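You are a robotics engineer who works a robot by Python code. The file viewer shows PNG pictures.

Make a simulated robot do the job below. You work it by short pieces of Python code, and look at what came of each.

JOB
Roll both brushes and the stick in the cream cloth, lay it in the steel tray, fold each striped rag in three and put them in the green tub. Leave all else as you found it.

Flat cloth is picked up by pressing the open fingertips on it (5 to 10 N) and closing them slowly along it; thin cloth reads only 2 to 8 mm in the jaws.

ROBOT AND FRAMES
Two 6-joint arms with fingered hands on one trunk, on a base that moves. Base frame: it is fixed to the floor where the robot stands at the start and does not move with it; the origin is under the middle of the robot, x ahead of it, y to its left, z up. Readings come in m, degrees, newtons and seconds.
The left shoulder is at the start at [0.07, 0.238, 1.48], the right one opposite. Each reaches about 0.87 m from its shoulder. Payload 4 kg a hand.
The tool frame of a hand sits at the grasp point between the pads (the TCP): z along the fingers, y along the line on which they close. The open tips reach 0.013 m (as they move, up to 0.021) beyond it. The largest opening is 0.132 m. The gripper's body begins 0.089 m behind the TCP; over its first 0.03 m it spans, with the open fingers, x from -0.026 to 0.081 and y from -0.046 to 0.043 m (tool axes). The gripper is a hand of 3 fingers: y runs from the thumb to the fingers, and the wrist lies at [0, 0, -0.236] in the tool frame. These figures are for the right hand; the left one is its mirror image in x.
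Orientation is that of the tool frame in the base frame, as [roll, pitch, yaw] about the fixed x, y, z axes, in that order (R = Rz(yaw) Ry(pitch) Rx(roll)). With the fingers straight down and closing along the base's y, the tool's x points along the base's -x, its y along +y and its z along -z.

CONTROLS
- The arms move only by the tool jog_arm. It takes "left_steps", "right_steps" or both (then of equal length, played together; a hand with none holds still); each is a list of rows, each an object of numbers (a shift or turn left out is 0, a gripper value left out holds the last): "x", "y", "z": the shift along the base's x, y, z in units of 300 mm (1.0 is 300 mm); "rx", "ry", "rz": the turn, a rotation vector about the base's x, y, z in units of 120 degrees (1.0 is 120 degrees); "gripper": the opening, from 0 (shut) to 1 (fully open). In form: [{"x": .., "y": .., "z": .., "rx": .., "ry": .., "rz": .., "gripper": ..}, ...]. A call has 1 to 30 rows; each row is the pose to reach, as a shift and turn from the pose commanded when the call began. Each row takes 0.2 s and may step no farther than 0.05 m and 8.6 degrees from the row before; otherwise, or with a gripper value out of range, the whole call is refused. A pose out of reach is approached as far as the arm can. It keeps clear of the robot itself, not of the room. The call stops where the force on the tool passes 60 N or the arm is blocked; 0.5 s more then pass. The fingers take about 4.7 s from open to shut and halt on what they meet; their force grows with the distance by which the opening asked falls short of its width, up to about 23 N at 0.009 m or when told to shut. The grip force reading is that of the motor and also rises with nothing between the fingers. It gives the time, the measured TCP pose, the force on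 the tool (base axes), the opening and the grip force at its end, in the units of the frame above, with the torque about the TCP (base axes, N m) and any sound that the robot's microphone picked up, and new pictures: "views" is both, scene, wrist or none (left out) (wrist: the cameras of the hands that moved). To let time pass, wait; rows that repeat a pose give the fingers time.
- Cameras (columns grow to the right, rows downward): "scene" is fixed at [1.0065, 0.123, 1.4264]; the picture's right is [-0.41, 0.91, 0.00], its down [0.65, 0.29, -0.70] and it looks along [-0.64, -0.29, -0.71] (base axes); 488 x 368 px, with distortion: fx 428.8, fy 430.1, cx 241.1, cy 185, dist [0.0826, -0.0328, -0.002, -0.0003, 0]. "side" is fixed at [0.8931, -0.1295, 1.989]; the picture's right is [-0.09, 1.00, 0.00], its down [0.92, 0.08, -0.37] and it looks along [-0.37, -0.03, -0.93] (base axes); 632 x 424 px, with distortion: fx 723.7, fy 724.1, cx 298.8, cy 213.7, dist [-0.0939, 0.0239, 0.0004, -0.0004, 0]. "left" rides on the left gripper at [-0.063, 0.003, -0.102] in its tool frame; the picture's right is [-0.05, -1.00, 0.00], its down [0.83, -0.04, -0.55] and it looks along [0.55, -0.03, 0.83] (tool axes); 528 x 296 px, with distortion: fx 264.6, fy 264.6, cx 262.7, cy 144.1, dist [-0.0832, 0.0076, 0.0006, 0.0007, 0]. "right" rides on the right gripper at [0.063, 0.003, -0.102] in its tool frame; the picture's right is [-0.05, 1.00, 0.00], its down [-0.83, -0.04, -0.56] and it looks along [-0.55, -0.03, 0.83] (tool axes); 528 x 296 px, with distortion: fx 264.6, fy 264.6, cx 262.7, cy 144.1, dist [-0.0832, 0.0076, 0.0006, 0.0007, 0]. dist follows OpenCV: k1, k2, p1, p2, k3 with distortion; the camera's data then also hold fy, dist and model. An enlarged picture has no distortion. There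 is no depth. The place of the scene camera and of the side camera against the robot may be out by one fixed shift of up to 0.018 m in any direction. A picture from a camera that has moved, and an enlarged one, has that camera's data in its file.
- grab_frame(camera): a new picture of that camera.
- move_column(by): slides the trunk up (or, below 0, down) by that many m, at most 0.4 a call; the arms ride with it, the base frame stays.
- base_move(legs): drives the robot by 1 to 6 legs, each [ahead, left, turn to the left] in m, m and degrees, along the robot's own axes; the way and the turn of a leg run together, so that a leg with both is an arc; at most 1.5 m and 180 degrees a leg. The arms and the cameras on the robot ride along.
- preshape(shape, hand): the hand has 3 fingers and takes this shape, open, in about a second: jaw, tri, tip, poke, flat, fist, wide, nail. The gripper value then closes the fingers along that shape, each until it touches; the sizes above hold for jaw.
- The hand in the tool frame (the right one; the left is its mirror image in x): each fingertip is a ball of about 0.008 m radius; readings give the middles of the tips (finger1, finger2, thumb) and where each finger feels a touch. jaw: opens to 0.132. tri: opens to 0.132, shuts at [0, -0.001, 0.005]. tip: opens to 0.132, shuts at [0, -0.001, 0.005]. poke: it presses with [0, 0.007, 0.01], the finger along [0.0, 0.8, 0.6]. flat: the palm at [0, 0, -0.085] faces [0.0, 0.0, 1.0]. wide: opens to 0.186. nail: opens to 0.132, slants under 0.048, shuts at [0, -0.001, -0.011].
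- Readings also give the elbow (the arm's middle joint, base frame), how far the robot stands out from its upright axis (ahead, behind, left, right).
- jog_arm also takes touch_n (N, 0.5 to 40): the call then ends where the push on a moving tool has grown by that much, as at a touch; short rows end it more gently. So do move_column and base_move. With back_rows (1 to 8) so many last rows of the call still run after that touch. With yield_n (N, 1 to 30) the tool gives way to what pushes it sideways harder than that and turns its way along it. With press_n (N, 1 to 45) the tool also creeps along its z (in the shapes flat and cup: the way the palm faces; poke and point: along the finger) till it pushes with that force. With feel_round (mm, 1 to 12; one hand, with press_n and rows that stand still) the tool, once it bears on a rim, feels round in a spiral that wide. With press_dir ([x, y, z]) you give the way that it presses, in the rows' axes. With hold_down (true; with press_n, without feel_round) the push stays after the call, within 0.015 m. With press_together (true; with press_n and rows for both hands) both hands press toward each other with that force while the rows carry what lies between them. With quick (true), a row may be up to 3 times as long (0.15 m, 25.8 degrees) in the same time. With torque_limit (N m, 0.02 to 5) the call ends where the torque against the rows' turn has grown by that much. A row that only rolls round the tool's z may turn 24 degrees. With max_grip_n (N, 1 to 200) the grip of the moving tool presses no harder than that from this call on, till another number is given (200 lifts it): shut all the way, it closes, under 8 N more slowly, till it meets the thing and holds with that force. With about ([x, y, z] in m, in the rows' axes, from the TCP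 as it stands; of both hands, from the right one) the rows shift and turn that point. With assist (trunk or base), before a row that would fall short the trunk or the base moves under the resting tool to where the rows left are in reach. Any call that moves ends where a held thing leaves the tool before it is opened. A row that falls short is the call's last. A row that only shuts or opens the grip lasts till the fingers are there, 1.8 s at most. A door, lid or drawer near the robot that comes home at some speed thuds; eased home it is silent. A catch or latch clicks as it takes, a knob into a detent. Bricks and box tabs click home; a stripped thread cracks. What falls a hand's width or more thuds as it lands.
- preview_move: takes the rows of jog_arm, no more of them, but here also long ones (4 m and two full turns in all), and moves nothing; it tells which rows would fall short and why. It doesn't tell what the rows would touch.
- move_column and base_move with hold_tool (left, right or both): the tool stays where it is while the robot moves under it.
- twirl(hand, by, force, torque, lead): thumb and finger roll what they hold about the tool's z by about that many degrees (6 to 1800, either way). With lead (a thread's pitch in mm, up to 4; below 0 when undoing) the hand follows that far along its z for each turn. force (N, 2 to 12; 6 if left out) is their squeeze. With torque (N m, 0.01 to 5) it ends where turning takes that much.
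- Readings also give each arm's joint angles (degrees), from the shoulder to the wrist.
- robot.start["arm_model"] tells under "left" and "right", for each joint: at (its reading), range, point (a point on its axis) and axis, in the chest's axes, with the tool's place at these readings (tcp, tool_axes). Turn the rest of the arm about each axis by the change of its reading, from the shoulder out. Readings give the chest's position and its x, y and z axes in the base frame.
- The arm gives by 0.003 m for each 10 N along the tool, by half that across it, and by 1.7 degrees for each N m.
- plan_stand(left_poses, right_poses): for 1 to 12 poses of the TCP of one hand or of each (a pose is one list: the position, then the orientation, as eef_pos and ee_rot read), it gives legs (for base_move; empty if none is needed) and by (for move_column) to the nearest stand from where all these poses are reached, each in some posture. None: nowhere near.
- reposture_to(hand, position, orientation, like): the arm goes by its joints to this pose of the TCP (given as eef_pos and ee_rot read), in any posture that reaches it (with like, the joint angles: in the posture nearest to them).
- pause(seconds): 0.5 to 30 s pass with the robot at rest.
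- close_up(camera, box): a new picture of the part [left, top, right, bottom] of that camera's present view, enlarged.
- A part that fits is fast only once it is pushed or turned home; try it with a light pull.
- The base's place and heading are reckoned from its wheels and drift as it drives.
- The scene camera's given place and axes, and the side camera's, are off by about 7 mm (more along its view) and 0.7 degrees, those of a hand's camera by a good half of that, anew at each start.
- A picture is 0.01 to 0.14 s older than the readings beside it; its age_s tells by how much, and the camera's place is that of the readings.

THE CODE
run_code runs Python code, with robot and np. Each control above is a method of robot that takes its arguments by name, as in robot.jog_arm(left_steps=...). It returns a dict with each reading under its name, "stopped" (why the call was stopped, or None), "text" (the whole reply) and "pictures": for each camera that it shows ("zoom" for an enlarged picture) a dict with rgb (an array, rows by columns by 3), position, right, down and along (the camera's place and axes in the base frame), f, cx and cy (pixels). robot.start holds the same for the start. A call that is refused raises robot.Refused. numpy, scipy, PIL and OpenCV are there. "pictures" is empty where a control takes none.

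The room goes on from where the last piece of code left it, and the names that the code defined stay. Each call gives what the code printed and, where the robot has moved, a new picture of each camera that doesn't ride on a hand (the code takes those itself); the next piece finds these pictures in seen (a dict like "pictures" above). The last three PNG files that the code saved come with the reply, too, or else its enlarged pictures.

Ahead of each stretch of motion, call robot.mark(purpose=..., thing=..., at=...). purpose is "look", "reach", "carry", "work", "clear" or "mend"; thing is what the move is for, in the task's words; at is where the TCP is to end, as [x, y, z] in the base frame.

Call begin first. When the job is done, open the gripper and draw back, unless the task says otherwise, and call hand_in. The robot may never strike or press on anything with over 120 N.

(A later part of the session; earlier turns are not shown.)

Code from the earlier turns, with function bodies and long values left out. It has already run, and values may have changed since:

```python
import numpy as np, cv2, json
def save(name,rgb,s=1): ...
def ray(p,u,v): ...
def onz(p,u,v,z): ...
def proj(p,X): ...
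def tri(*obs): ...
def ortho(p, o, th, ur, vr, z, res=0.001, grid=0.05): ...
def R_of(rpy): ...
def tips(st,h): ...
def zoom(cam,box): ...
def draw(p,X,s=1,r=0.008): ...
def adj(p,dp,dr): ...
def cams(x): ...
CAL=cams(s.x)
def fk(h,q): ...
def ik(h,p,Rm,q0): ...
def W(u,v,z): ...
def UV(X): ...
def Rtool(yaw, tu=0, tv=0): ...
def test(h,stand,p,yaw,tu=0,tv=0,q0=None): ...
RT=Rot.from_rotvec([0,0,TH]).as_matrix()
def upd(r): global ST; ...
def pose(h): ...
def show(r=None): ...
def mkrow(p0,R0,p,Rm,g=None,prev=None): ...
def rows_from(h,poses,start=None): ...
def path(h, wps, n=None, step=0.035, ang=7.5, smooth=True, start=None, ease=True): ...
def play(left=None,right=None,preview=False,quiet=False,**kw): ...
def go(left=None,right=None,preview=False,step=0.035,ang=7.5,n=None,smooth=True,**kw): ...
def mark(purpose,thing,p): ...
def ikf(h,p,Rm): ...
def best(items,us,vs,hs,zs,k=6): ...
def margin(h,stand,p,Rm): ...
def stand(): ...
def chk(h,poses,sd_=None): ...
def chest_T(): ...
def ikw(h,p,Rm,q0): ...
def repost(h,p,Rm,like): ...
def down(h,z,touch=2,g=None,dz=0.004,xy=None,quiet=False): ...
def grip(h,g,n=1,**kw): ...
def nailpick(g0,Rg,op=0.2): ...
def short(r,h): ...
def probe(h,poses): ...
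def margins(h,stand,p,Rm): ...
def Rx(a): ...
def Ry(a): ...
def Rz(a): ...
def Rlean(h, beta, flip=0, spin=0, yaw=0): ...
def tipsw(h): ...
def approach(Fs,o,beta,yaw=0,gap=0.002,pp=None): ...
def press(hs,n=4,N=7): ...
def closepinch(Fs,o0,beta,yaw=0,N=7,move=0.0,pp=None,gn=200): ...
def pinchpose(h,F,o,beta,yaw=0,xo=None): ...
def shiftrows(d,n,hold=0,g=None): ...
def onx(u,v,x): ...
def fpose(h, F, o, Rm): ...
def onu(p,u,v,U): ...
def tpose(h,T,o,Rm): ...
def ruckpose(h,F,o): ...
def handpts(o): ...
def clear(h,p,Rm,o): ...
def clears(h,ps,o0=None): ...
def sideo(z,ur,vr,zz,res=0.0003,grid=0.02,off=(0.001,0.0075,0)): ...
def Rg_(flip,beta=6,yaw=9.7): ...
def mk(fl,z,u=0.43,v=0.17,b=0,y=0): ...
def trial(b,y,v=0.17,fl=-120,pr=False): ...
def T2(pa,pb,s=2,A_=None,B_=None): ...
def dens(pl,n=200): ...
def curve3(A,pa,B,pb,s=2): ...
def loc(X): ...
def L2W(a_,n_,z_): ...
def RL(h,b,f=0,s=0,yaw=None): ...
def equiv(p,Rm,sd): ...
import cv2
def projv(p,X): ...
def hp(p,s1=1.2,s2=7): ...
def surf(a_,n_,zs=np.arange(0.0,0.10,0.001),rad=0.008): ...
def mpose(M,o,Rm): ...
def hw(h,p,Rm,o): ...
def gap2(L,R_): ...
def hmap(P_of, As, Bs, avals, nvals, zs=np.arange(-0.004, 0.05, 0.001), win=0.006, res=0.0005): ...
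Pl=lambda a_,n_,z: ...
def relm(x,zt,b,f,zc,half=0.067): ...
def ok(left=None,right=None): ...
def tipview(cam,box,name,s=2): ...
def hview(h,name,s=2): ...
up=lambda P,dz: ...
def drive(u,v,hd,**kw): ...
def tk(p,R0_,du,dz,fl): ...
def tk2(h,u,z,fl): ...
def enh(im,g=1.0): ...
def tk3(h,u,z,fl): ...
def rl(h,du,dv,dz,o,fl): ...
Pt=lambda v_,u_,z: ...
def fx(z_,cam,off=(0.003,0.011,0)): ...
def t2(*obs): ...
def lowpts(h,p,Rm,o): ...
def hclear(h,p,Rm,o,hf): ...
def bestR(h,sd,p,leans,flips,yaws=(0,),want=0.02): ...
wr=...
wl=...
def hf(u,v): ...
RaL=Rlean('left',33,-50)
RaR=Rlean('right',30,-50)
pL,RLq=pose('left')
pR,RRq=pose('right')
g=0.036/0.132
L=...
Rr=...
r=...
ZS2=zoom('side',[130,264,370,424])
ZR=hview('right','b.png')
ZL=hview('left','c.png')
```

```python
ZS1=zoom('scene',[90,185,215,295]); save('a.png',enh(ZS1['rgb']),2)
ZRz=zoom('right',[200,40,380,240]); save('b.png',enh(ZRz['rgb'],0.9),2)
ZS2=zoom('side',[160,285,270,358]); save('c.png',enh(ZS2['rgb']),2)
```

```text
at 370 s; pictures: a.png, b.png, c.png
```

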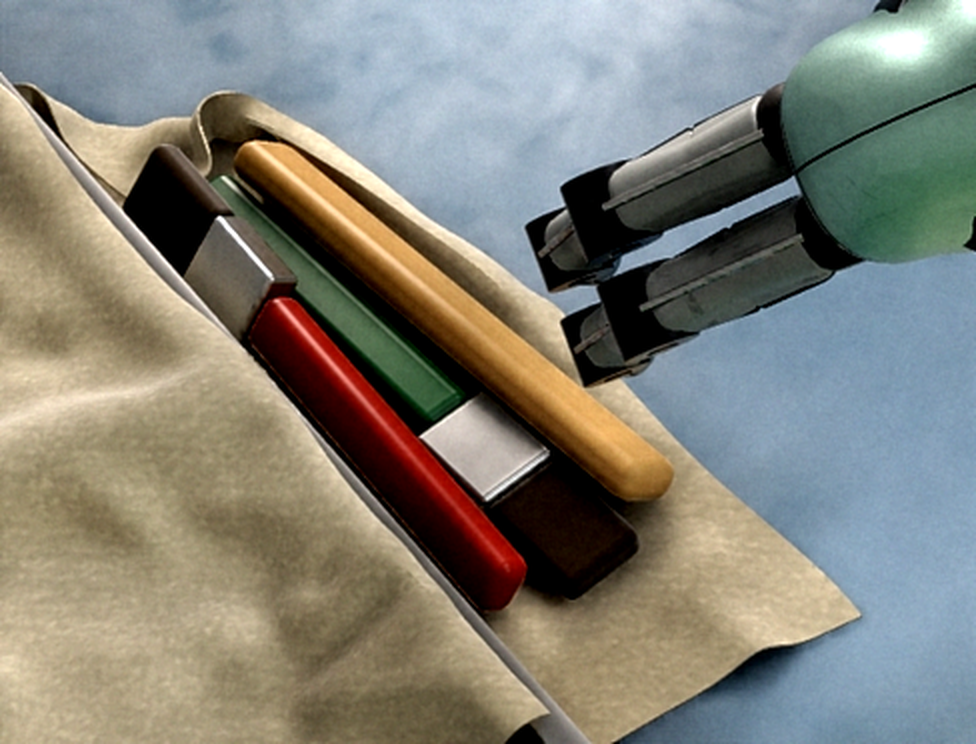

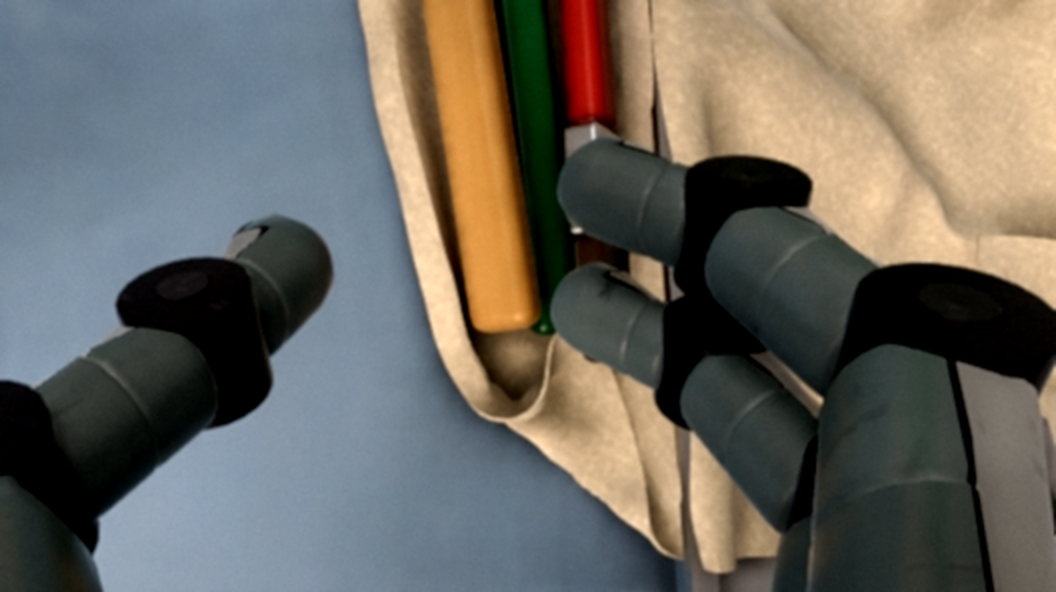

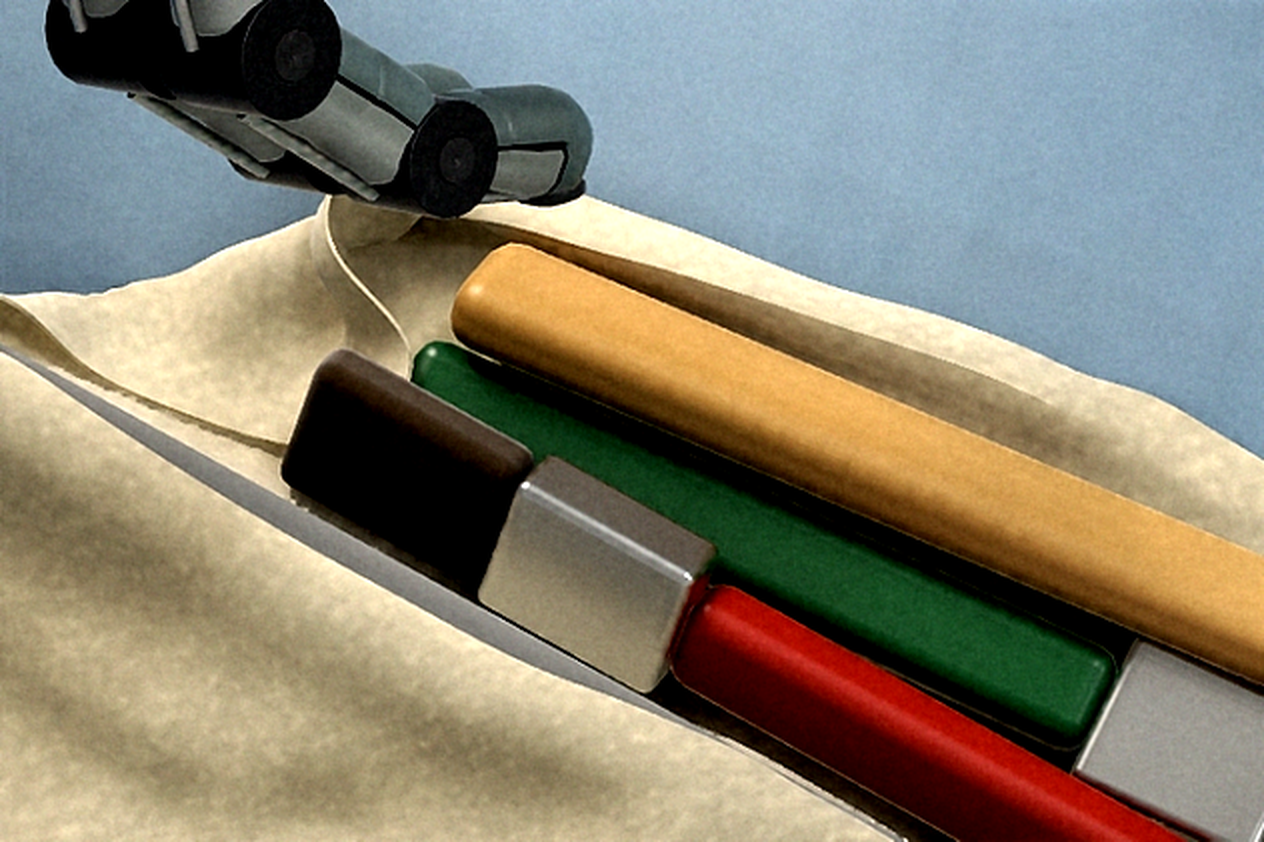

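```python
S1=fx(ZS1,'scene'); S2=fx(ZS2,'side'); ZLa=adj(ZL,*CAL['left'])
print('stick R end',t2((S1,258,147),(S2,490,265),(ZRz,505,325)))
print('green R end',t2((S1,222,180),(S2,430,347),(ZRz,545,328)))
print('stick L end',t2((S1,650,480),(ZLa,556,252)))
print('flap L corner',t2((S1,861,615),(ZLa,609,410)))
print('turn',curve3(ZRz,[(547,345),(542,390),(525,415),(495,418),(470,400),(445,350),(415,260),(385,150),(360,10)],S1,[(212,160),(200,135),(197,110),(212,94),(240,92),(290,118),(360,170),(450,233),(520,280),(560,312)]).round(4))
print('edge L',curve3(ZLa,[(609,410),(609,330),(610,200),(613,120),(617,60),(610,10)],S1,[(861,615),(810,560),(700,450),(625,378),(560,312),(520,280),(450,233),(360,170)]).round(4))
```

```text
stick R end (array([ 0.68  , -0.0349,  0.7969]), array([0.0023, 0.0014, 0.001 ]))
green R end (array([ 0.693 , -0.0367,  0.791 ]), array([0.0014, 0.0012, 0.0016]))
stick L end (array([0.6638, 0.126 , 0.7875]), array([0.0005, 0.0005]))
flap L corner (array([0.6433, 0.1877, 0.7741]), array([0.0014, 0.0014]))
turn [[ 0.684  -0.0401  0.8173  0.0001]
 [ 0.691  -0.0523  0.7888  0.    ]
 [ 0.6886 -0.0598  0.7788  0.0001]
 [ 0.6753 -0.0585  0.7965  0.0001]
 [ 0.6703 -0.0539  0.7909  0.0001]
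 [ 0.6649 -0.0402  0.7864  0.0001]
 [ 0.6584 -0.0145  0.7803  0.    ]
 [ 0.6514  0.0178  0.7769  0.0001]
 [ 0.6461  0.0577  0.7789  0.0004]]
edge L [[0.6433 0.1877 0.7741 0.0014]
 [0.6437 0.1563 0.7741 0.0001]
 [0.645  0.1035 0.776  0.    ]
 [0.6451 0.0696 0.7749 0.0002]
 [0.6451 0.0417 0.7719 0.0001]
 [0.6488 0.0181 0.7718 0.0001]]
at 370 s; pictures: none, as the robot has not moved
```

```python
T1=fx(ZS1,'scene',(0,0,0)); T2=fx(ZS2,'side',(0,0,0))
print('L corner hand',UV(onz(ZLa,609/2,410/2,0.7815)).round(4),'scene',UV(onz(T1,861/2,615/2,0.7815)).round(4))
print('stick R fixed',t2((T1,258,147),(T2,490,265)))
P_=t2((T1,258,147),(T2,490,265))[0]; print('hand',UV(onz(ZRz,505/2,325/2,P_[2])).round(4))
P_=t2((T1,222,180),(T2,430,347)); print('green fixed',P_,'hand',UV(onz(ZRz,545/2,328/2,P_[0][2])).round(4))
print('ferrule',t2((ZLa,524,127),(ZR,593,33)), t2((ZLa,481,131),(ZR,553,33)))
print('ferrule scene',UV(onz(T1,422/2,436/2,0.792)).round(4),'left',UV(onz(ZLa,481/2,131/2,0.792)).round(4),'right',UV(onz(ZR,594/2,33/2,0.792)).round(4))
z=zoom('side',[280,270,370,370]); B=fx(z,'side',(0,0,0)); im=z['rgb'].copy()
x,y=projv(B,tipsw('left')@RT.T)
for i in range(3): cv2.circle(im,(int(round(x[i])),int(round(y[i]))),3,(255,0,0),-1)
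B=fx(z,'side'); x,y=projv(B,tipsw('left')@RT.T)
for i in range(3): cv2.circle(im,(int(round(x[i])),int(round(y[i]))),3,(255,255,0),-1)
save('a.png',im,2)
```

```text
L corner hand [0.6408 0.1872 0.7815] scene [0.644  0.1798 0.7815]
stick R fixed (array([ 0.6774, -0.0464,  0.7969]), array([0.0018, 0.0018]))
hand [ 0.6793 -0.0343  0.7969]
green fixed (array([ 0.69  , -0.0494,  0.7893]), array([0.0009, 0.0009])) hand [ 0.6926 -0.0353  0.7893]
ferrule (array([0.6885, 0.0746, 0.7905]), array([0.0092, 0.0092])) (array([0.6876, 0.0766, 0.7948]), array([0.0077, 0.0077]))
ferrule scene [0.6986 0.0661 0.792 ] left [0.6972 0.0762 0.792 ] right [0.6981 0.0761 0.792 ]
at 370 s; pictures: a.png
```

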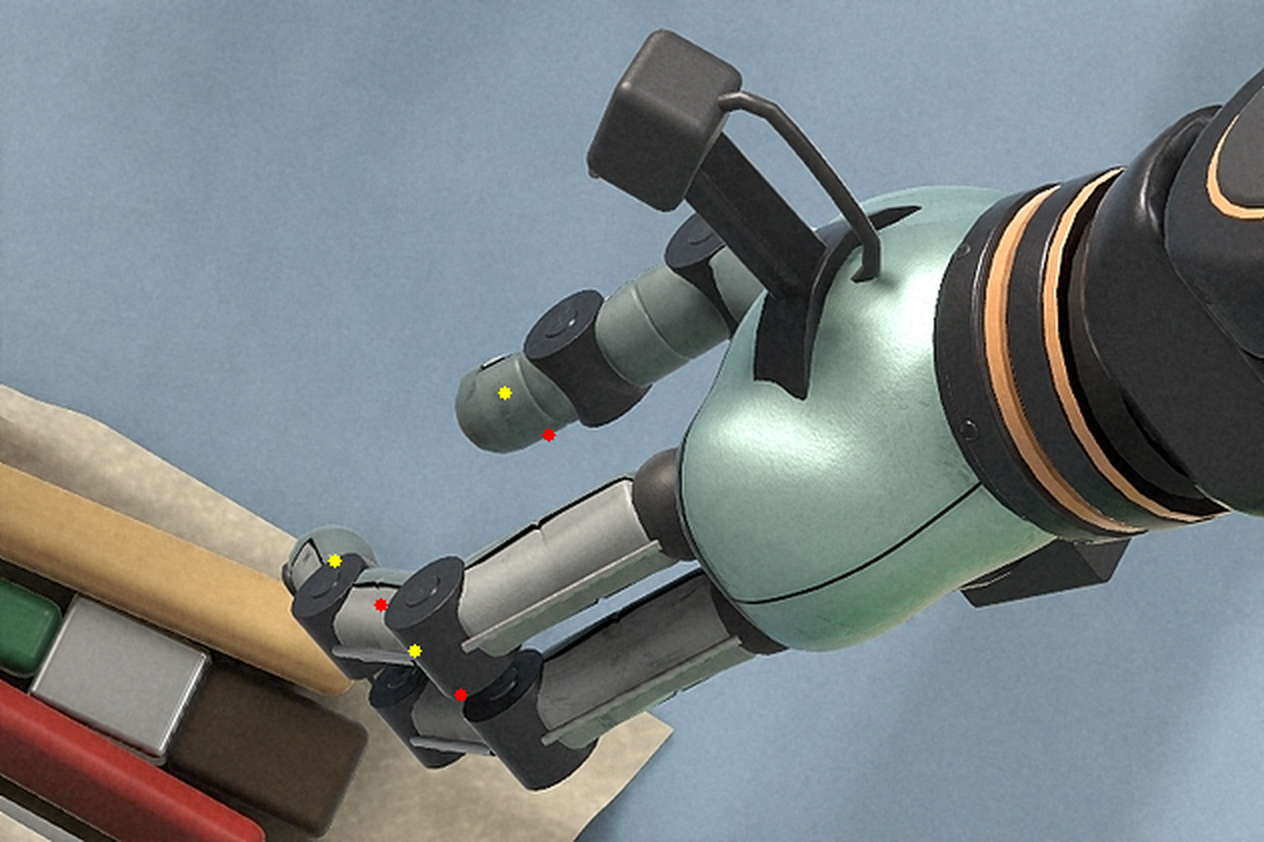

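```python
def hf(u,v):
    z=np.full_like(u,0.781)
    z=np.where((u>0.655)&(u<0.72)&(v<0.137)&(v>-0.04),0.80,z)
    z=np.where((u>0.722)&(u<0.737)&(v<0.232)&(v>-0.15),0.806,z)
    z=np.where((u>0.731)&(v>0.26),0.85,z); return z
RmL=Rlean('left',50,-18); oL=0.046
for T,oo in [((0.648,0.162,0.7905),0.046),((0.665,0.162,0.7905),0.028),((0.68,0.162,0.7905),0.012),((0.686,0.162,0.794),0.0)]:
    p=tpose('left',T,oo,RmL); X,r_=lowpts('left',p,RmL,oo); i=np.argsort(X[:,2]-r_)[:3]
    print(round(hclear('left',p,RmL,oo,hf)*1000,1),chk('left',[(p,RmL)]),[(int(k),(X[k,2]-r_[k]).round(4)) for k in i])
RmR=Rlean('right',28,-10); oR=0.04
for M,oo in [((0.674,-0.063,0.7985),0.04),((0.674,-0.063,0.7985),0.0)]:
    print(round(hclear('right',np.array(M),RmR,oo,hf)*1000,1),chk('right',[(np.array(M),RmR)]), (np.array(M)+np.array([[0.012,0.008+oo/2,0.005],[-0.012,0.008+oo/2,0.005],[0,-0.009-oo/2,0.004]])@RmR.T).round(3).tolist())
```

```text
-1.3 (0.053, 'far', 0) [(0, np.float64(0.7797)), (1, np.float64(0.7823)), (2, np.float64(0.7849))]
-6.7 (0.044, 'far', 0) [(0, np.float64(0.7797)), (1, np.float64(0.782)), (2, np.float64(0.7844))]
-15.2 (0.037, 'far', 0) [(0, np.float64(0.7797)), (30, np.float64(0.7806)), (1, np.float64(0.7818))]
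-7.7 (0.038, 'far', 0) [(30, np.float64(0.7804)), (0, np.float64(0.7832)), (31, np.float64(0.7841))]
-1.8 (0.064, 'abd', 0) [[0.701, -0.05, 0.805], [0.703, -0.071, 0.793], [0.646, -0.061, 0.79]]
-0.5 (0.064, 'abd', 0) [[0.682, -0.05, 0.801], [0.684, -0.071, 0.79], [0.666, -0.061, 0.793]]
at 370 s; pictures: none, as the robot has not moved
```

```python
def hworst(h,p,Rm,o,hf):
    X,r_=lowpts(h,p,Rm,o); best_=(1,None)
    for du,dv in [(0,0)]+[(0.7*np.cos(a),0.7*np.sin(a)) for a in np.arange(8)*np.pi/4]:
        d=X[:,2]-r_*np.sqrt(1-du*du-dv*dv)-hf(X[:,0]+du*r_,X[:,1]+dv*r_); d[:2]=1; i=d.argmin()
        if d[i]<best_[0]: best_=(round(float(d[i])*1000,1),int(i),X[i].round(3).tolist())
    return best_
for b,f in [(50,-18),(45,-22),(50,-26),(42,-20)]:
    RmL=Rlean('left',b,f); print(b,f)
    for T,oo in [((0.647,0.162,0.7905),0.046),((0.660,0.162,0.7905),0.028),((0.670,0.162,0.7905),0.012),((0.674,0.162,0.792),0.0)]:
        p=tpose('left',T,oo,RmL); print('  ',hworst('left',p,RmL,oo,hf),round(clear('left',p,RmL,oo)*1000,1),chk('left',[(p,RmL)]))
```

```text
50 -18
   (7.1, 2, [0.643, 0.17, 0.796]) -0.3 (0.054, 'far', 0)
   (6.6, 2, [0.655, 0.17, 0.796]) -0.3 (0.049, 'far', 0)
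   (-0.4, 30, [0.701, 0.169, 0.79]) -0.3 (0.045, 'far', 0)
   (-2.6, 30, [0.693, 0.169, 0.788]) -1.6 (0.047, 'far', 0)
45 -22
   (7.4, 2, [0.642, 0.17, 0.797]) -0.3 (0.076, 'far', 0)
   (6.9, 2, [0.654, 0.169, 0.796]) -0.3 (0.07, 'far', 0)
   (5.1, 30, [0.7, 0.17, 0.793]) -0.3 (0.067, 'far', 0)
   (-0.7, 30, [0.693, 0.17, 0.79]) 0.3 (0.068, 'far', 0)
50 -26
   (6.5, 2, [0.642, 0.17, 0.796]) -0.3 (0.07, 'far', 0)
   (5.8, 2, [0.654, 0.17, 0.795]) -0.3 (0.063, 'far', 0)
   (5.4, 2, [0.663, 0.17, 0.795]) -0.3 (0.059, 'far', 0)
   (2.8, 30, [0.694, 0.169, 0.791]) 1.1 (0.059, 'far', 0)
42 -20
   (8.0, 2, [0.642, 0.169, 0.797]) -0.3 (0.079, 'far', 0)
   (7.4, 2, [0.654, 0.169, 0.797]) -0.3 (0.074, 'far', 0)
   (4.4, 30, [0.7, 0.17, 0.792]) -0.3 (0.07, 'far', 0)
   (-0.9, 30, [0.693, 0.17, 0.79]) 0.1 (0.071, 'far', 0)
at 370 s; pictures: none, as the robot has not moved
```

```python
RmL=Rlean('left',54,-22); oL=0.046; RmR=Rlean('right',28,-10); oR=0.04
mark('reach','cream cloth (front edge)',(0.674,-0.063,0.80))
pl=tpose('left',(0.648,0.162,0.7955),oL,RmL)
L=path('left',[(pl+[0,0.004,0.025],RmL,oL/0.132),(pl,RmL,oL/0.132)],n=7)
pr=np.array([0.674,-0.063,0.800])
Rr=path('right',[(pr+[0,-0.004,0.03],RmR,oR/0.132),(pr,RmR,oR/0.132)],n=7)
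Rr+=[(pr+[0,0,0.0002*i],RmR,0) for i in range(9)]; L+=[L[-1]]*9
print(chk('left',L),chk('right',Rr))
if ok(L,Rr):
    r=play(left=L,right=Rr,max_grip_n=16)
ZS1=zoom('scene',[90,185,215,295]); save('a.png',enh(ZS1['rgb']),2)
ZR=hview('right','b.png'); ZL=hview('left','c.png'); print(tipsw('left'))
```

```text
(0.052, 'far', 6) (0.053, 'abd', 0)
left uvz [0.6759 0.1648 0.8095] z [ 0.22 -0.81 -0.54] y [ 0.93 -0.    0.38] open 0.0459 gf 0.0 F [2.5 0.5 3.1] q [24.8, 8.9, 0.0, 62.1, 65.1, -79.4, -23.3]
right uvz [ 0.6738 -0.063   0.8012] z [ 0.15  0.47 -0.87] y [0.98 0.01 0.18] open 0.0 gf 9.0 F [-0.7 -0.3  0.6] q [26.1, -2.8, 0.0, 73.3, 25.5, -88.9, 0.1]
t 376.1 stopped None chest [0.084 0.04  1.26 ] base [0.0912, 0.0031, -23.5]
  | left joints allow a turn about the tool's z of: [140.0, -190.0]
  | right joints allow a turn about the tool's z of: [170.0, -170.0]
[[0.7013162  0.15437048 0.82777735]
 [0.70923944 0.16734477 0.80942169]
 [0.64724742 0.16235765 0.79486912]]
at 376 s; pictures: scene, side, a.png, b.png, c.png
```

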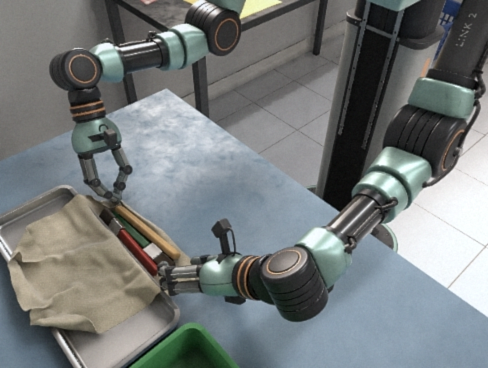

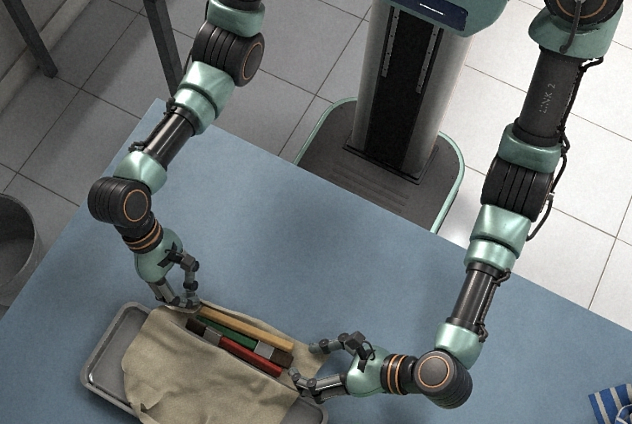

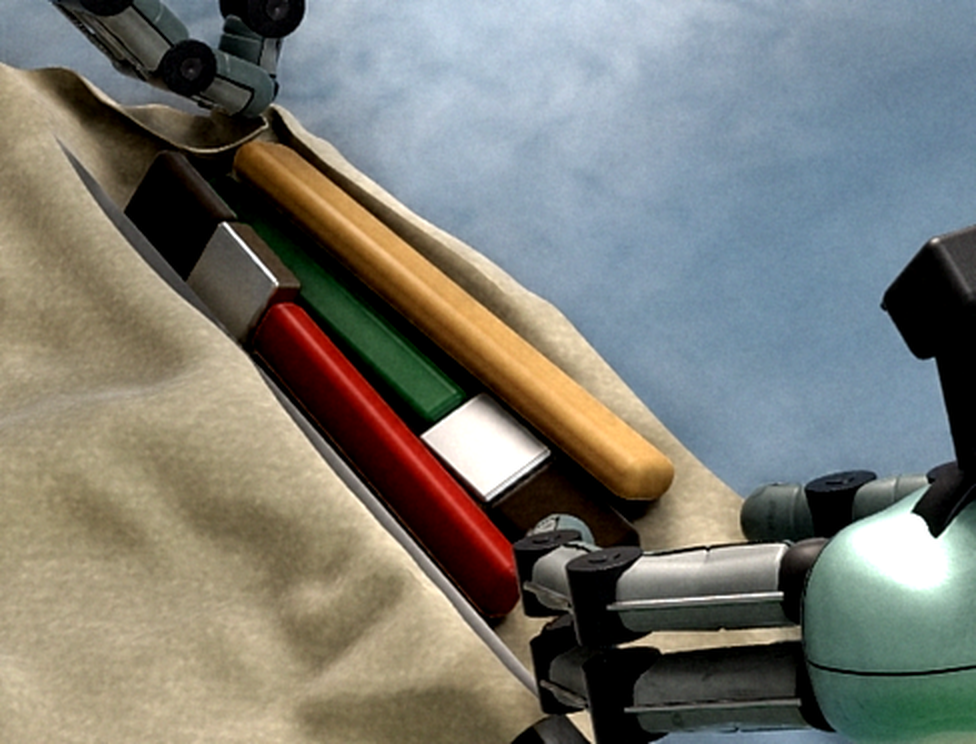

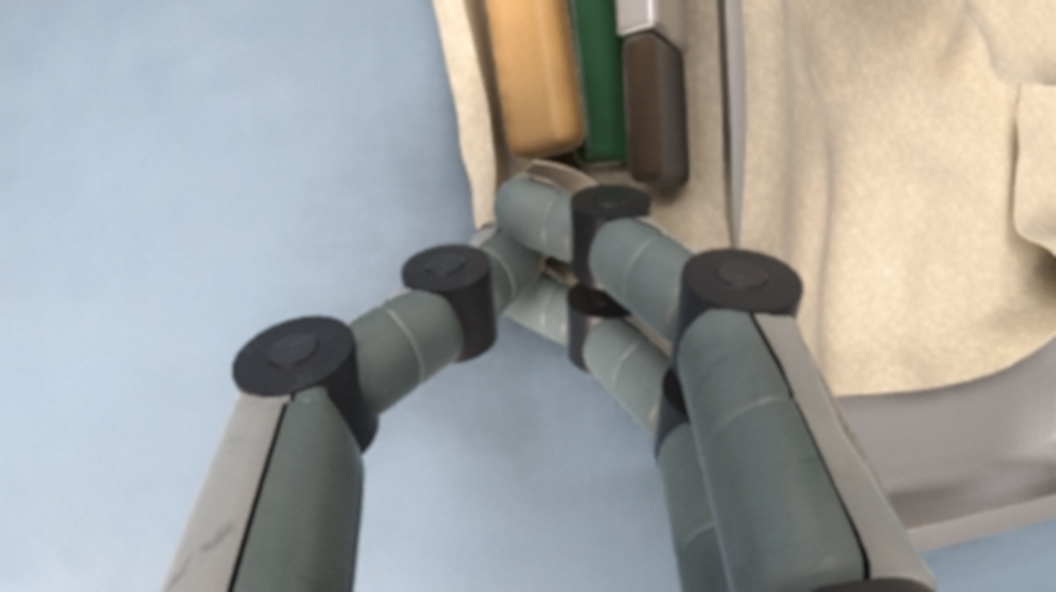

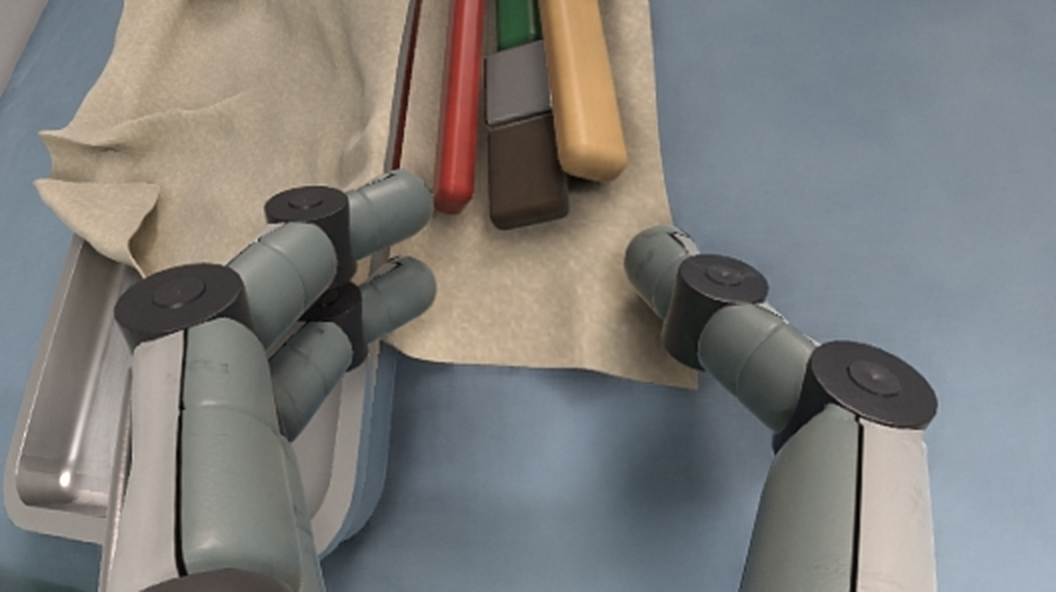

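```python
mark('work','cream cloth (pinch up its front left corner)',(0.68,0.162,0.795))
pL,RLq=pose('left'); g=oL/0.132
r=play(left=[(pL+[0,0,-d],RLq,g) for d in (0.002,0.004,0.0055,0.007,0.0085)],touch_n=2.5)
T0=tipsw('left')[2]; print(T0)
os_=[0.0435,0.038,0.0325,0.027,0.0215,0.016,0.0105,0.005,0.0,0.0,0.0]
us_=[0.002,0.006,0.010,0.014,0.018,0.021,0.024,0.026,0.027,0.027,0.027]
zs_=[0,0,0,0,0,0,0,0.0005,0.002,0.003,0.003]
L=[(tpose('left',T0+[du,0,dz-0.0003],oo,RLq),RLq,0.0) for oo,du,dz in zip(os_,us_,zs_)]
if ok(L,None):
    r=play(left=L,max_grip_n=16)
ZS1=zoom('scene',[130,230,230,310]); save('a.png',enh(ZS1['rgb']),2)
ZL=hview('left','c.png'); print(tipsw('left'))
```

```text
left uvz [0.6761 0.1649 0.8048] z [ 0.22 -0.81 -0.54] y [ 0.93 -0.    0.37] open 0.0462 gf 0.1 F [2.8 0.4 4.1] q [25.0, 8.8, 0.0, 60.8, 65.2, -79.0, -24.2]
right uvz [ 0.6741 -0.0628  0.8013] z [ 0.15  0.47 -0.87] y [0.98 0.01 0.18] open 0.0 gf 12.9 F [-0.9 -0.4  0.6] q [26.1, -2.8, 0.0, 73.3, 25.5, -88.9, 0.1]
t 377.6 stopped stopped in row 5 (left hand): the force on the tool changed by as much as was asked; the commanded pose now lies on the row's line, as far along as the tool got chest [0.084 0.04  1.26 ] base [0.0912, 0.0031, -23.5]
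  | left_touch: [-, -, [0.0053, -0.0353, 0.0136]]
  | left joints allow a turn about the tool's z of: [140.0, -190.0]
  | stopped in row 5 (left hand): the force on the tool changed by as much as was asked; the commanded pose now lies on the row's line, as far along as the tool got
[0.64749687 0.16245001 0.79022394]
left uvz [0.6819 0.1661 0.799 ] z [ 0.22 -0.81 -0.54] y [ 0.93 -0.    0.38] open 0.0 gf 9.1 F [2.1 1.5 5.4] q [26.7, 8.7, 0.0, 57.2, 65.4, -78.2, -26.2]
right uvz [ 0.6736 -0.0627  0.8014] z [ 0.15  0.47 -0.87] y [0.98 0.01 0.18] open 0.0 gf 15.2 F [-0.8 -0.5  0.8] q [26.1, -2.8, 0.0, 73.3, 25.5, -88.9, 0.1]
t 380.3 stopped None chest [0.084 0.041 1.26 ] base [0.0912, 0.0031, -23.5]
  | left_touch: [-, [0.0159, 0.0042, 0.0156], -]
  | left joints allow a turn about the tool's z of: [140.0, -190.0]
[[0.68245043 0.15406599 0.80555545]
 [0.69288958 0.16722848 0.78771272]
 [0.67802894 0.16183444 0.79367641]]
at 380 s; pictures: scene, side, a.png, c.png
```

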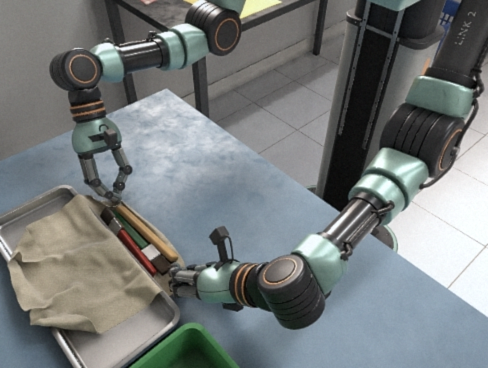

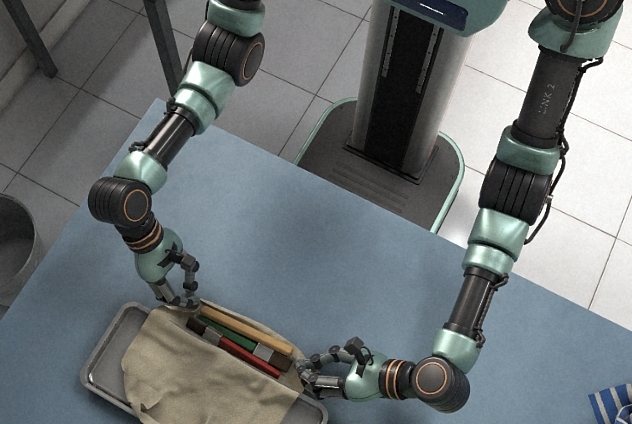

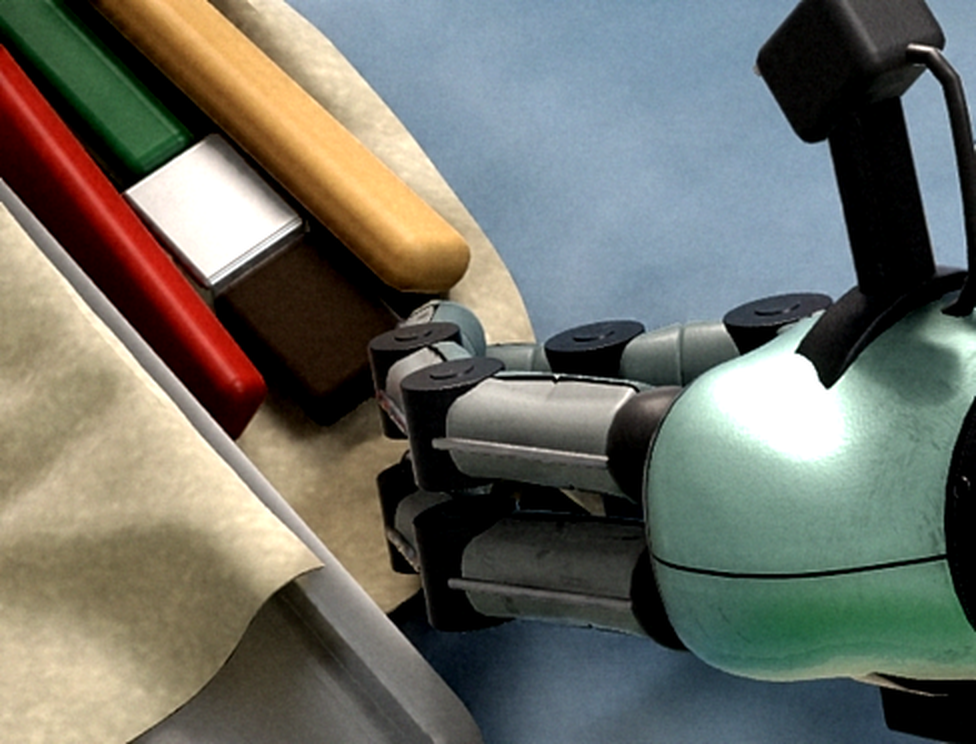

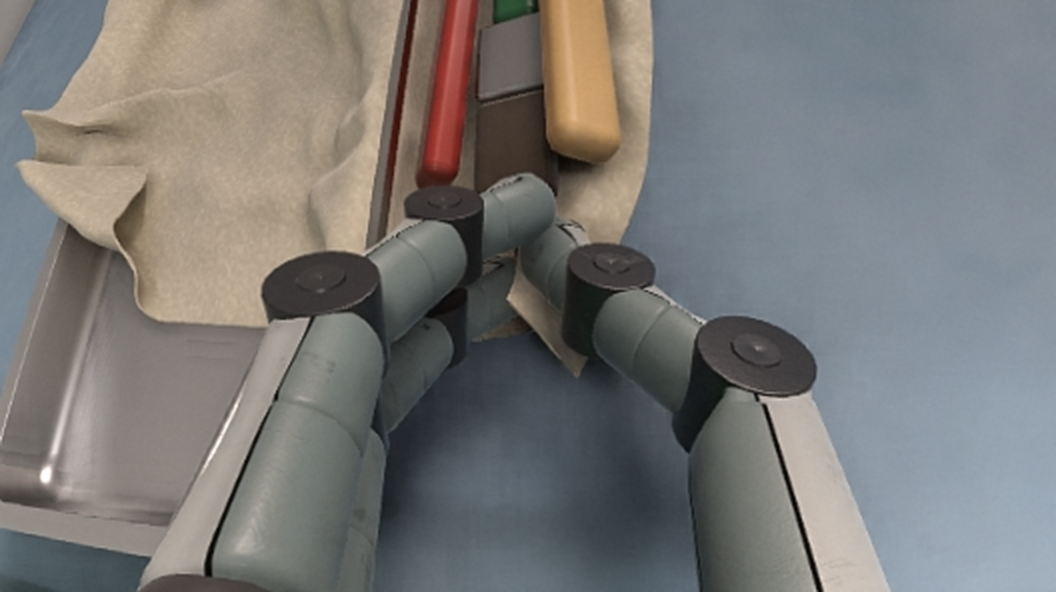

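```python
pL,RLq=pose('left'); pR,RRq=pose('right')
mark('work','cream cloth (bring the tools to its middle)',(0.585,0.166,0.88))
R1L=Rlean('left',50,-22); R1R=Rlean('right',35,-18)
wl=[(pL+[-0.004,0,0.008],RLq,0),(np.array([0.65,0.166,0.818]),RLq,0),(np.array([0.565,0.166,0.82]),R1L,0)]
wr=[(pR+[-0.004,0,0.008],RRq,0),(np.array([0.648,-0.063,0.818]),RRq,0),(np.array([0.563,-0.063,0.82]),R1R,0)]
L=[(pL,RLq,0)]+path('left',wl,n=9); Rr=[(pR,RRq,0)]+path('right',wr,n=9)
print(chk('left',L),chk('right',Rr))
if ok(L,Rr):
    r=play(left=L,right=Rr)
ZS1=zoom('scene',[60,140,280,320]); save('a.png',enh(ZS1['rgb']),2)
ZR=hview('right','b.png'); ZL=hview('left','c.png')
```

```text
(0.041, 'far', 0) (0.048, 'abd', 4)
left uvz [0.5653 0.1654 0.8195] z [ 0.24 -0.77 -0.59] y [0.93 0.01 0.37] open 0.0 gf 7.4 F [2.2 0.5 2.6] q [1.9, 12.3, 0.0, 95.7, 63.4, -79.9, -10.2]
right uvz [ 0.5636 -0.0634  0.8204] z [ 0.25  0.57 -0.78] y [ 0.95 -0.    0.31] open 0.0 gf 3.1 F [-1.  -0.4  0.4] q [1.9, 0.6, 0.0, 105.4, 35.5, -89.1, 0.0]
t 383.0 stopped None chest [0.083 0.04  1.26 ] base [0.0912, 0.0031, -23.5]
  | left joints allow a turn about the tool's z of: [160.0, -180.0]
  | right joints allow a turn about the tool's z of: [170.0, -170.0]
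at 383 s; pictures: scene, side, a.png, b.png, c.png
```

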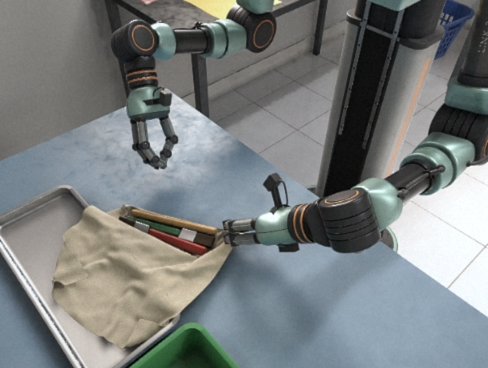

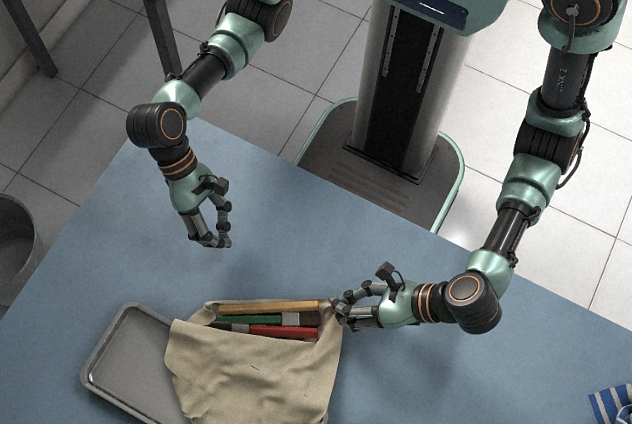

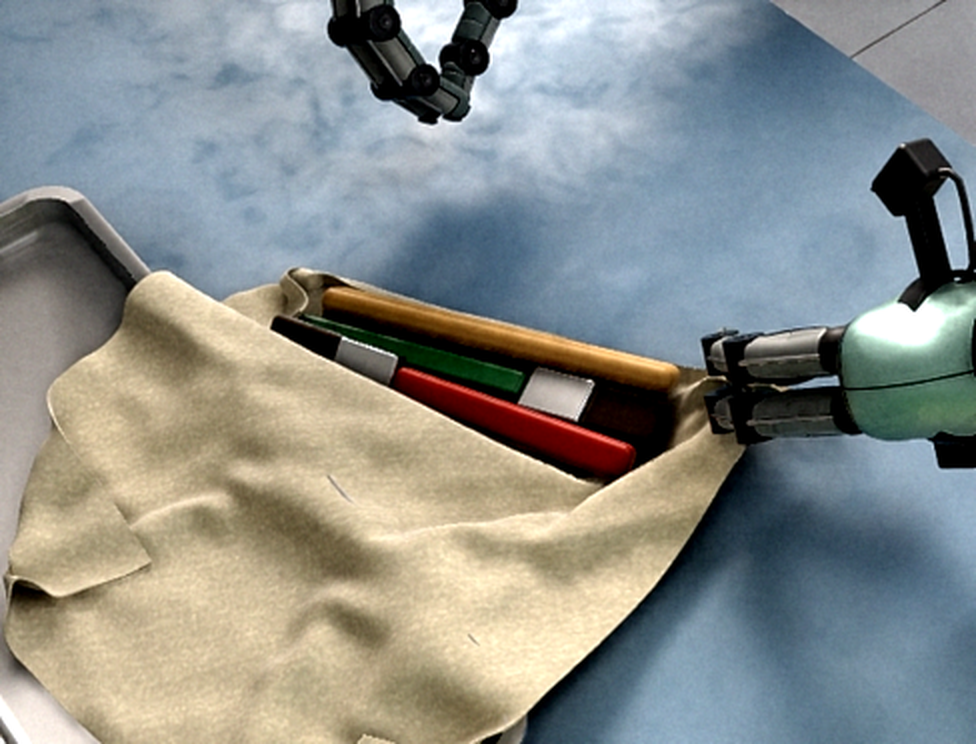

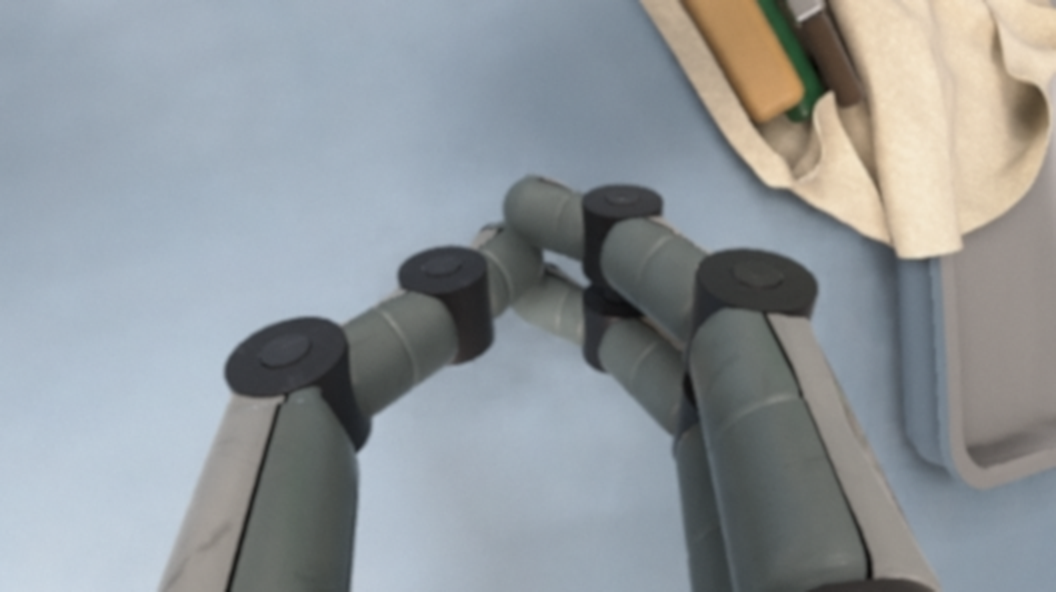

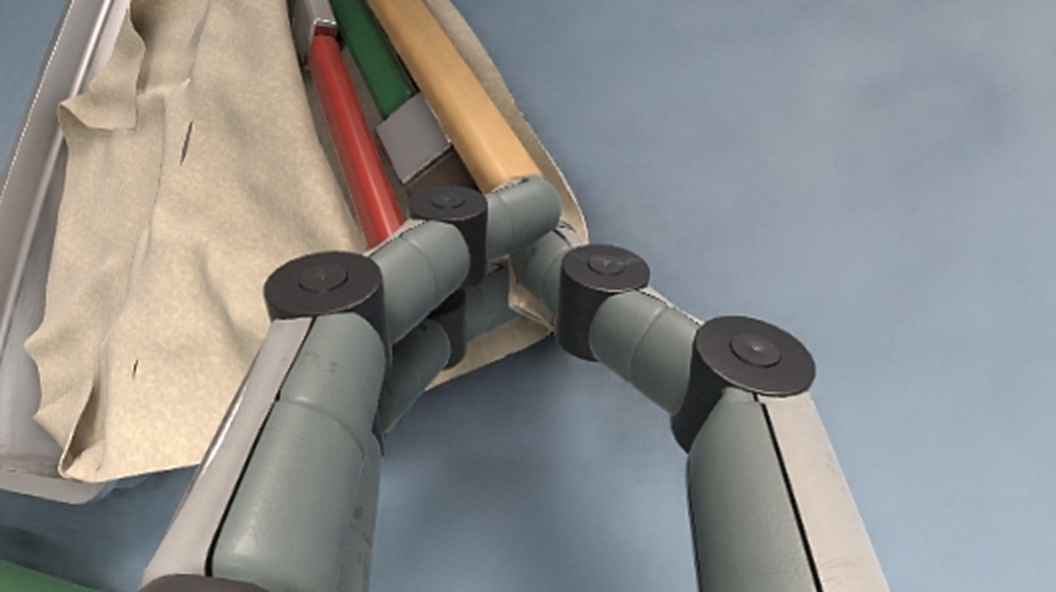

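```python
ZRz=zoom('right',[320,0,520,150]); save('b.png',enh(ZRz['rgb'],0.9),2)
ZS2=zoom('side',[160,280,270,353]); save('c.png',enh(ZS2['rgb']),2)
ZS1=zoom('scene',[95,190,175,250]); save('a.png',enh(ZS1['rgb']),2); print(tipsw('left'))
```

```text
[[0.56519229 0.15259732 0.8251708 ]
 [0.57596164 0.16854621 0.80996541]
 [0.56224434 0.16260641 0.81535562]]
at 383 s; pictures: b.png, c.png, a.png
```

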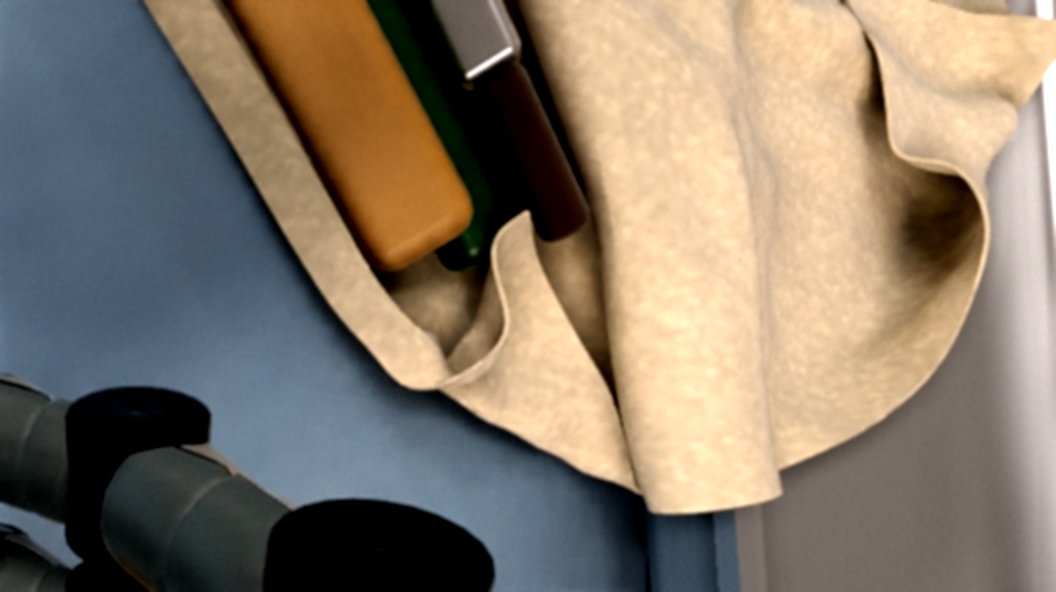

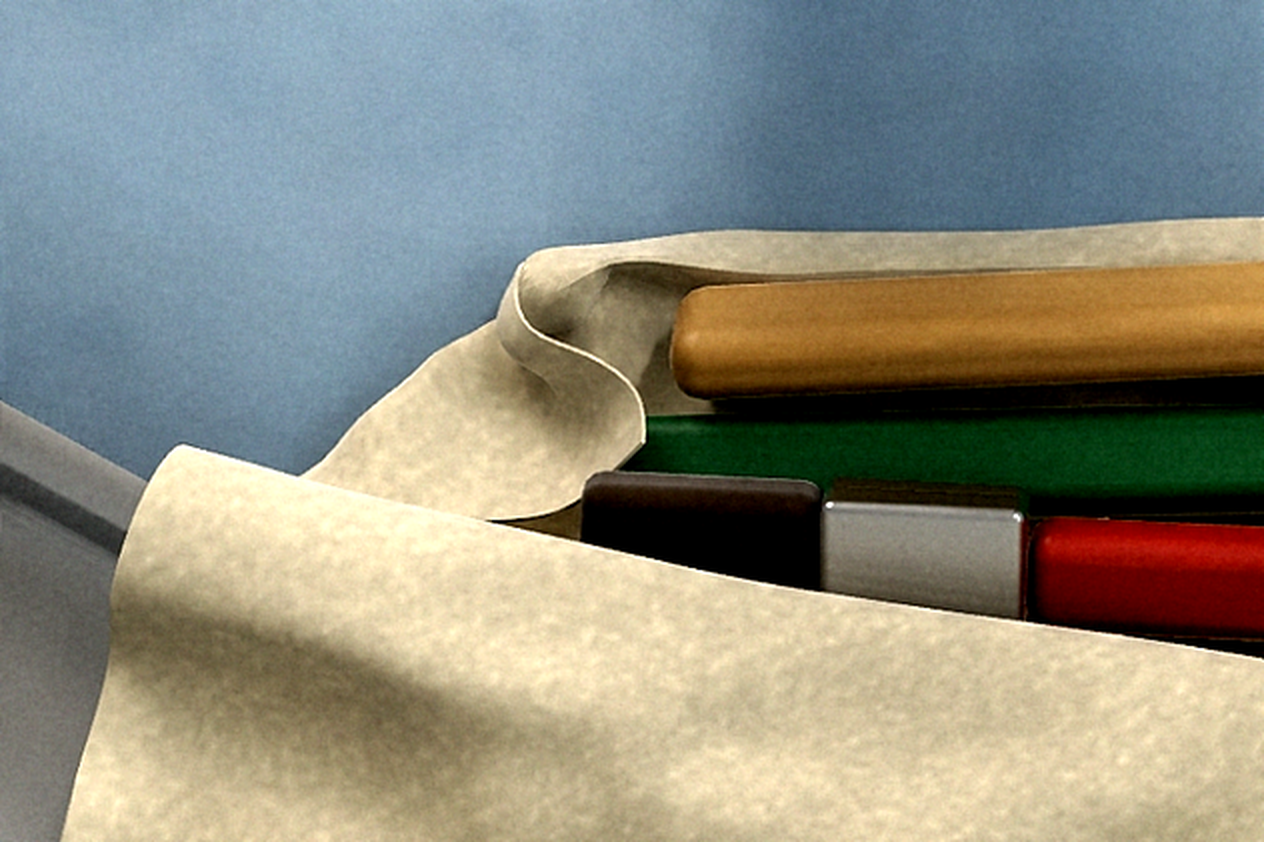

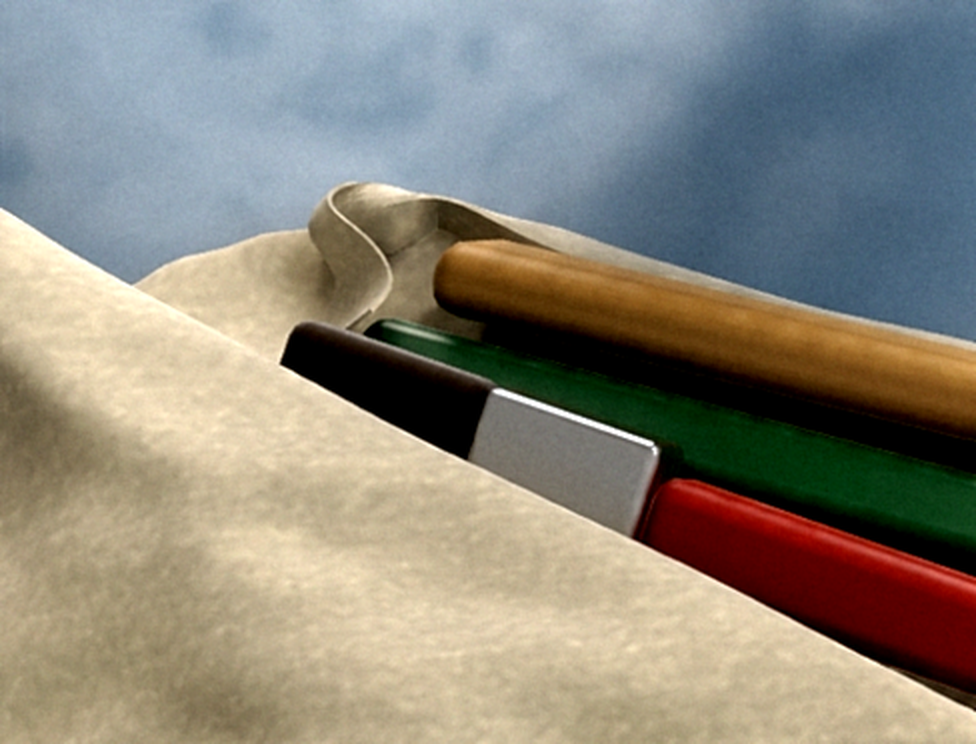

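```python
OFF=(0.0015,0.0115,0)
S1=fx(ZS1,'scene',OFF); S2=fx(ZS2,'side',OFF)
print('corner',t2((ZRz,528,211),(S2,646,441),(S1,370,311)))
print(curve3(ZRz,[(500,235),(495,270),(505,320),(495,352),(465,375),(440,383)],S2,[(646,441),(643,400),(615,368),(560,345),(525,320),(516,285),(527,262)]).round(4))
print('stick end',t2((ZRz,435,243),(S2,683,335),(S1,452,265)))
print('green end',t2((ZRz,468,262),(S1,382,326)))
print('red end',t2((ZRz,565,235),(S2,595,480),(S1,298,330)))
print('ruck end near',t2((ZRz,652,512),(S2,182,446)))
print('fold on table',[UV(onz(ZRz,x/2,y/2,0.783)).round(4).tolist() for x,y in [(440,395),(520,435),(640,492),(400,385),(330,310),(230,160)]])
```

```text
corner (array([ 0.6822, -0.0046,  0.7996]), array([0.0011, 0.0004, 0.0015]))
[[ 0.6797 -0.0067  0.7944  0.    ]
 [ 0.6744 -0.0149  0.7978  0.    ]
 [ 0.6752 -0.0246  0.7986  0.    ]
 [ 0.6742 -0.0301  0.7969  0.    ]
 [ 0.6712 -0.0335  0.7926  0.    ]
 [ 0.6719 -0.0335  0.7857  0.    ]]
stick end (array([ 0.6656, -0.0095,  0.7939]), array([0.0009, 0.001 , 0.0017]))
green end (array([ 0.6792, -0.0105,  0.7883]), array([0.0013, 0.0013]))
red end (array([ 0.6915, -0.0086,  0.7993]), array([0.0013, 0.0012, 0.0024]))
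ruck end near (array([ 0.7137, -0.0628,  0.7954]), array([0.002, 0.002]))
fold on table [[0.6743, -0.0353, 0.783], [0.694, -0.0433, 0.783], [0.7259, -0.0556, 0.783], [0.6647, -0.0334, 0.783], [0.6492, -0.019, 0.783], [0.6287, 0.0087, 0.783]]
at 383 s; pictures: none, as the robot has not moved
```

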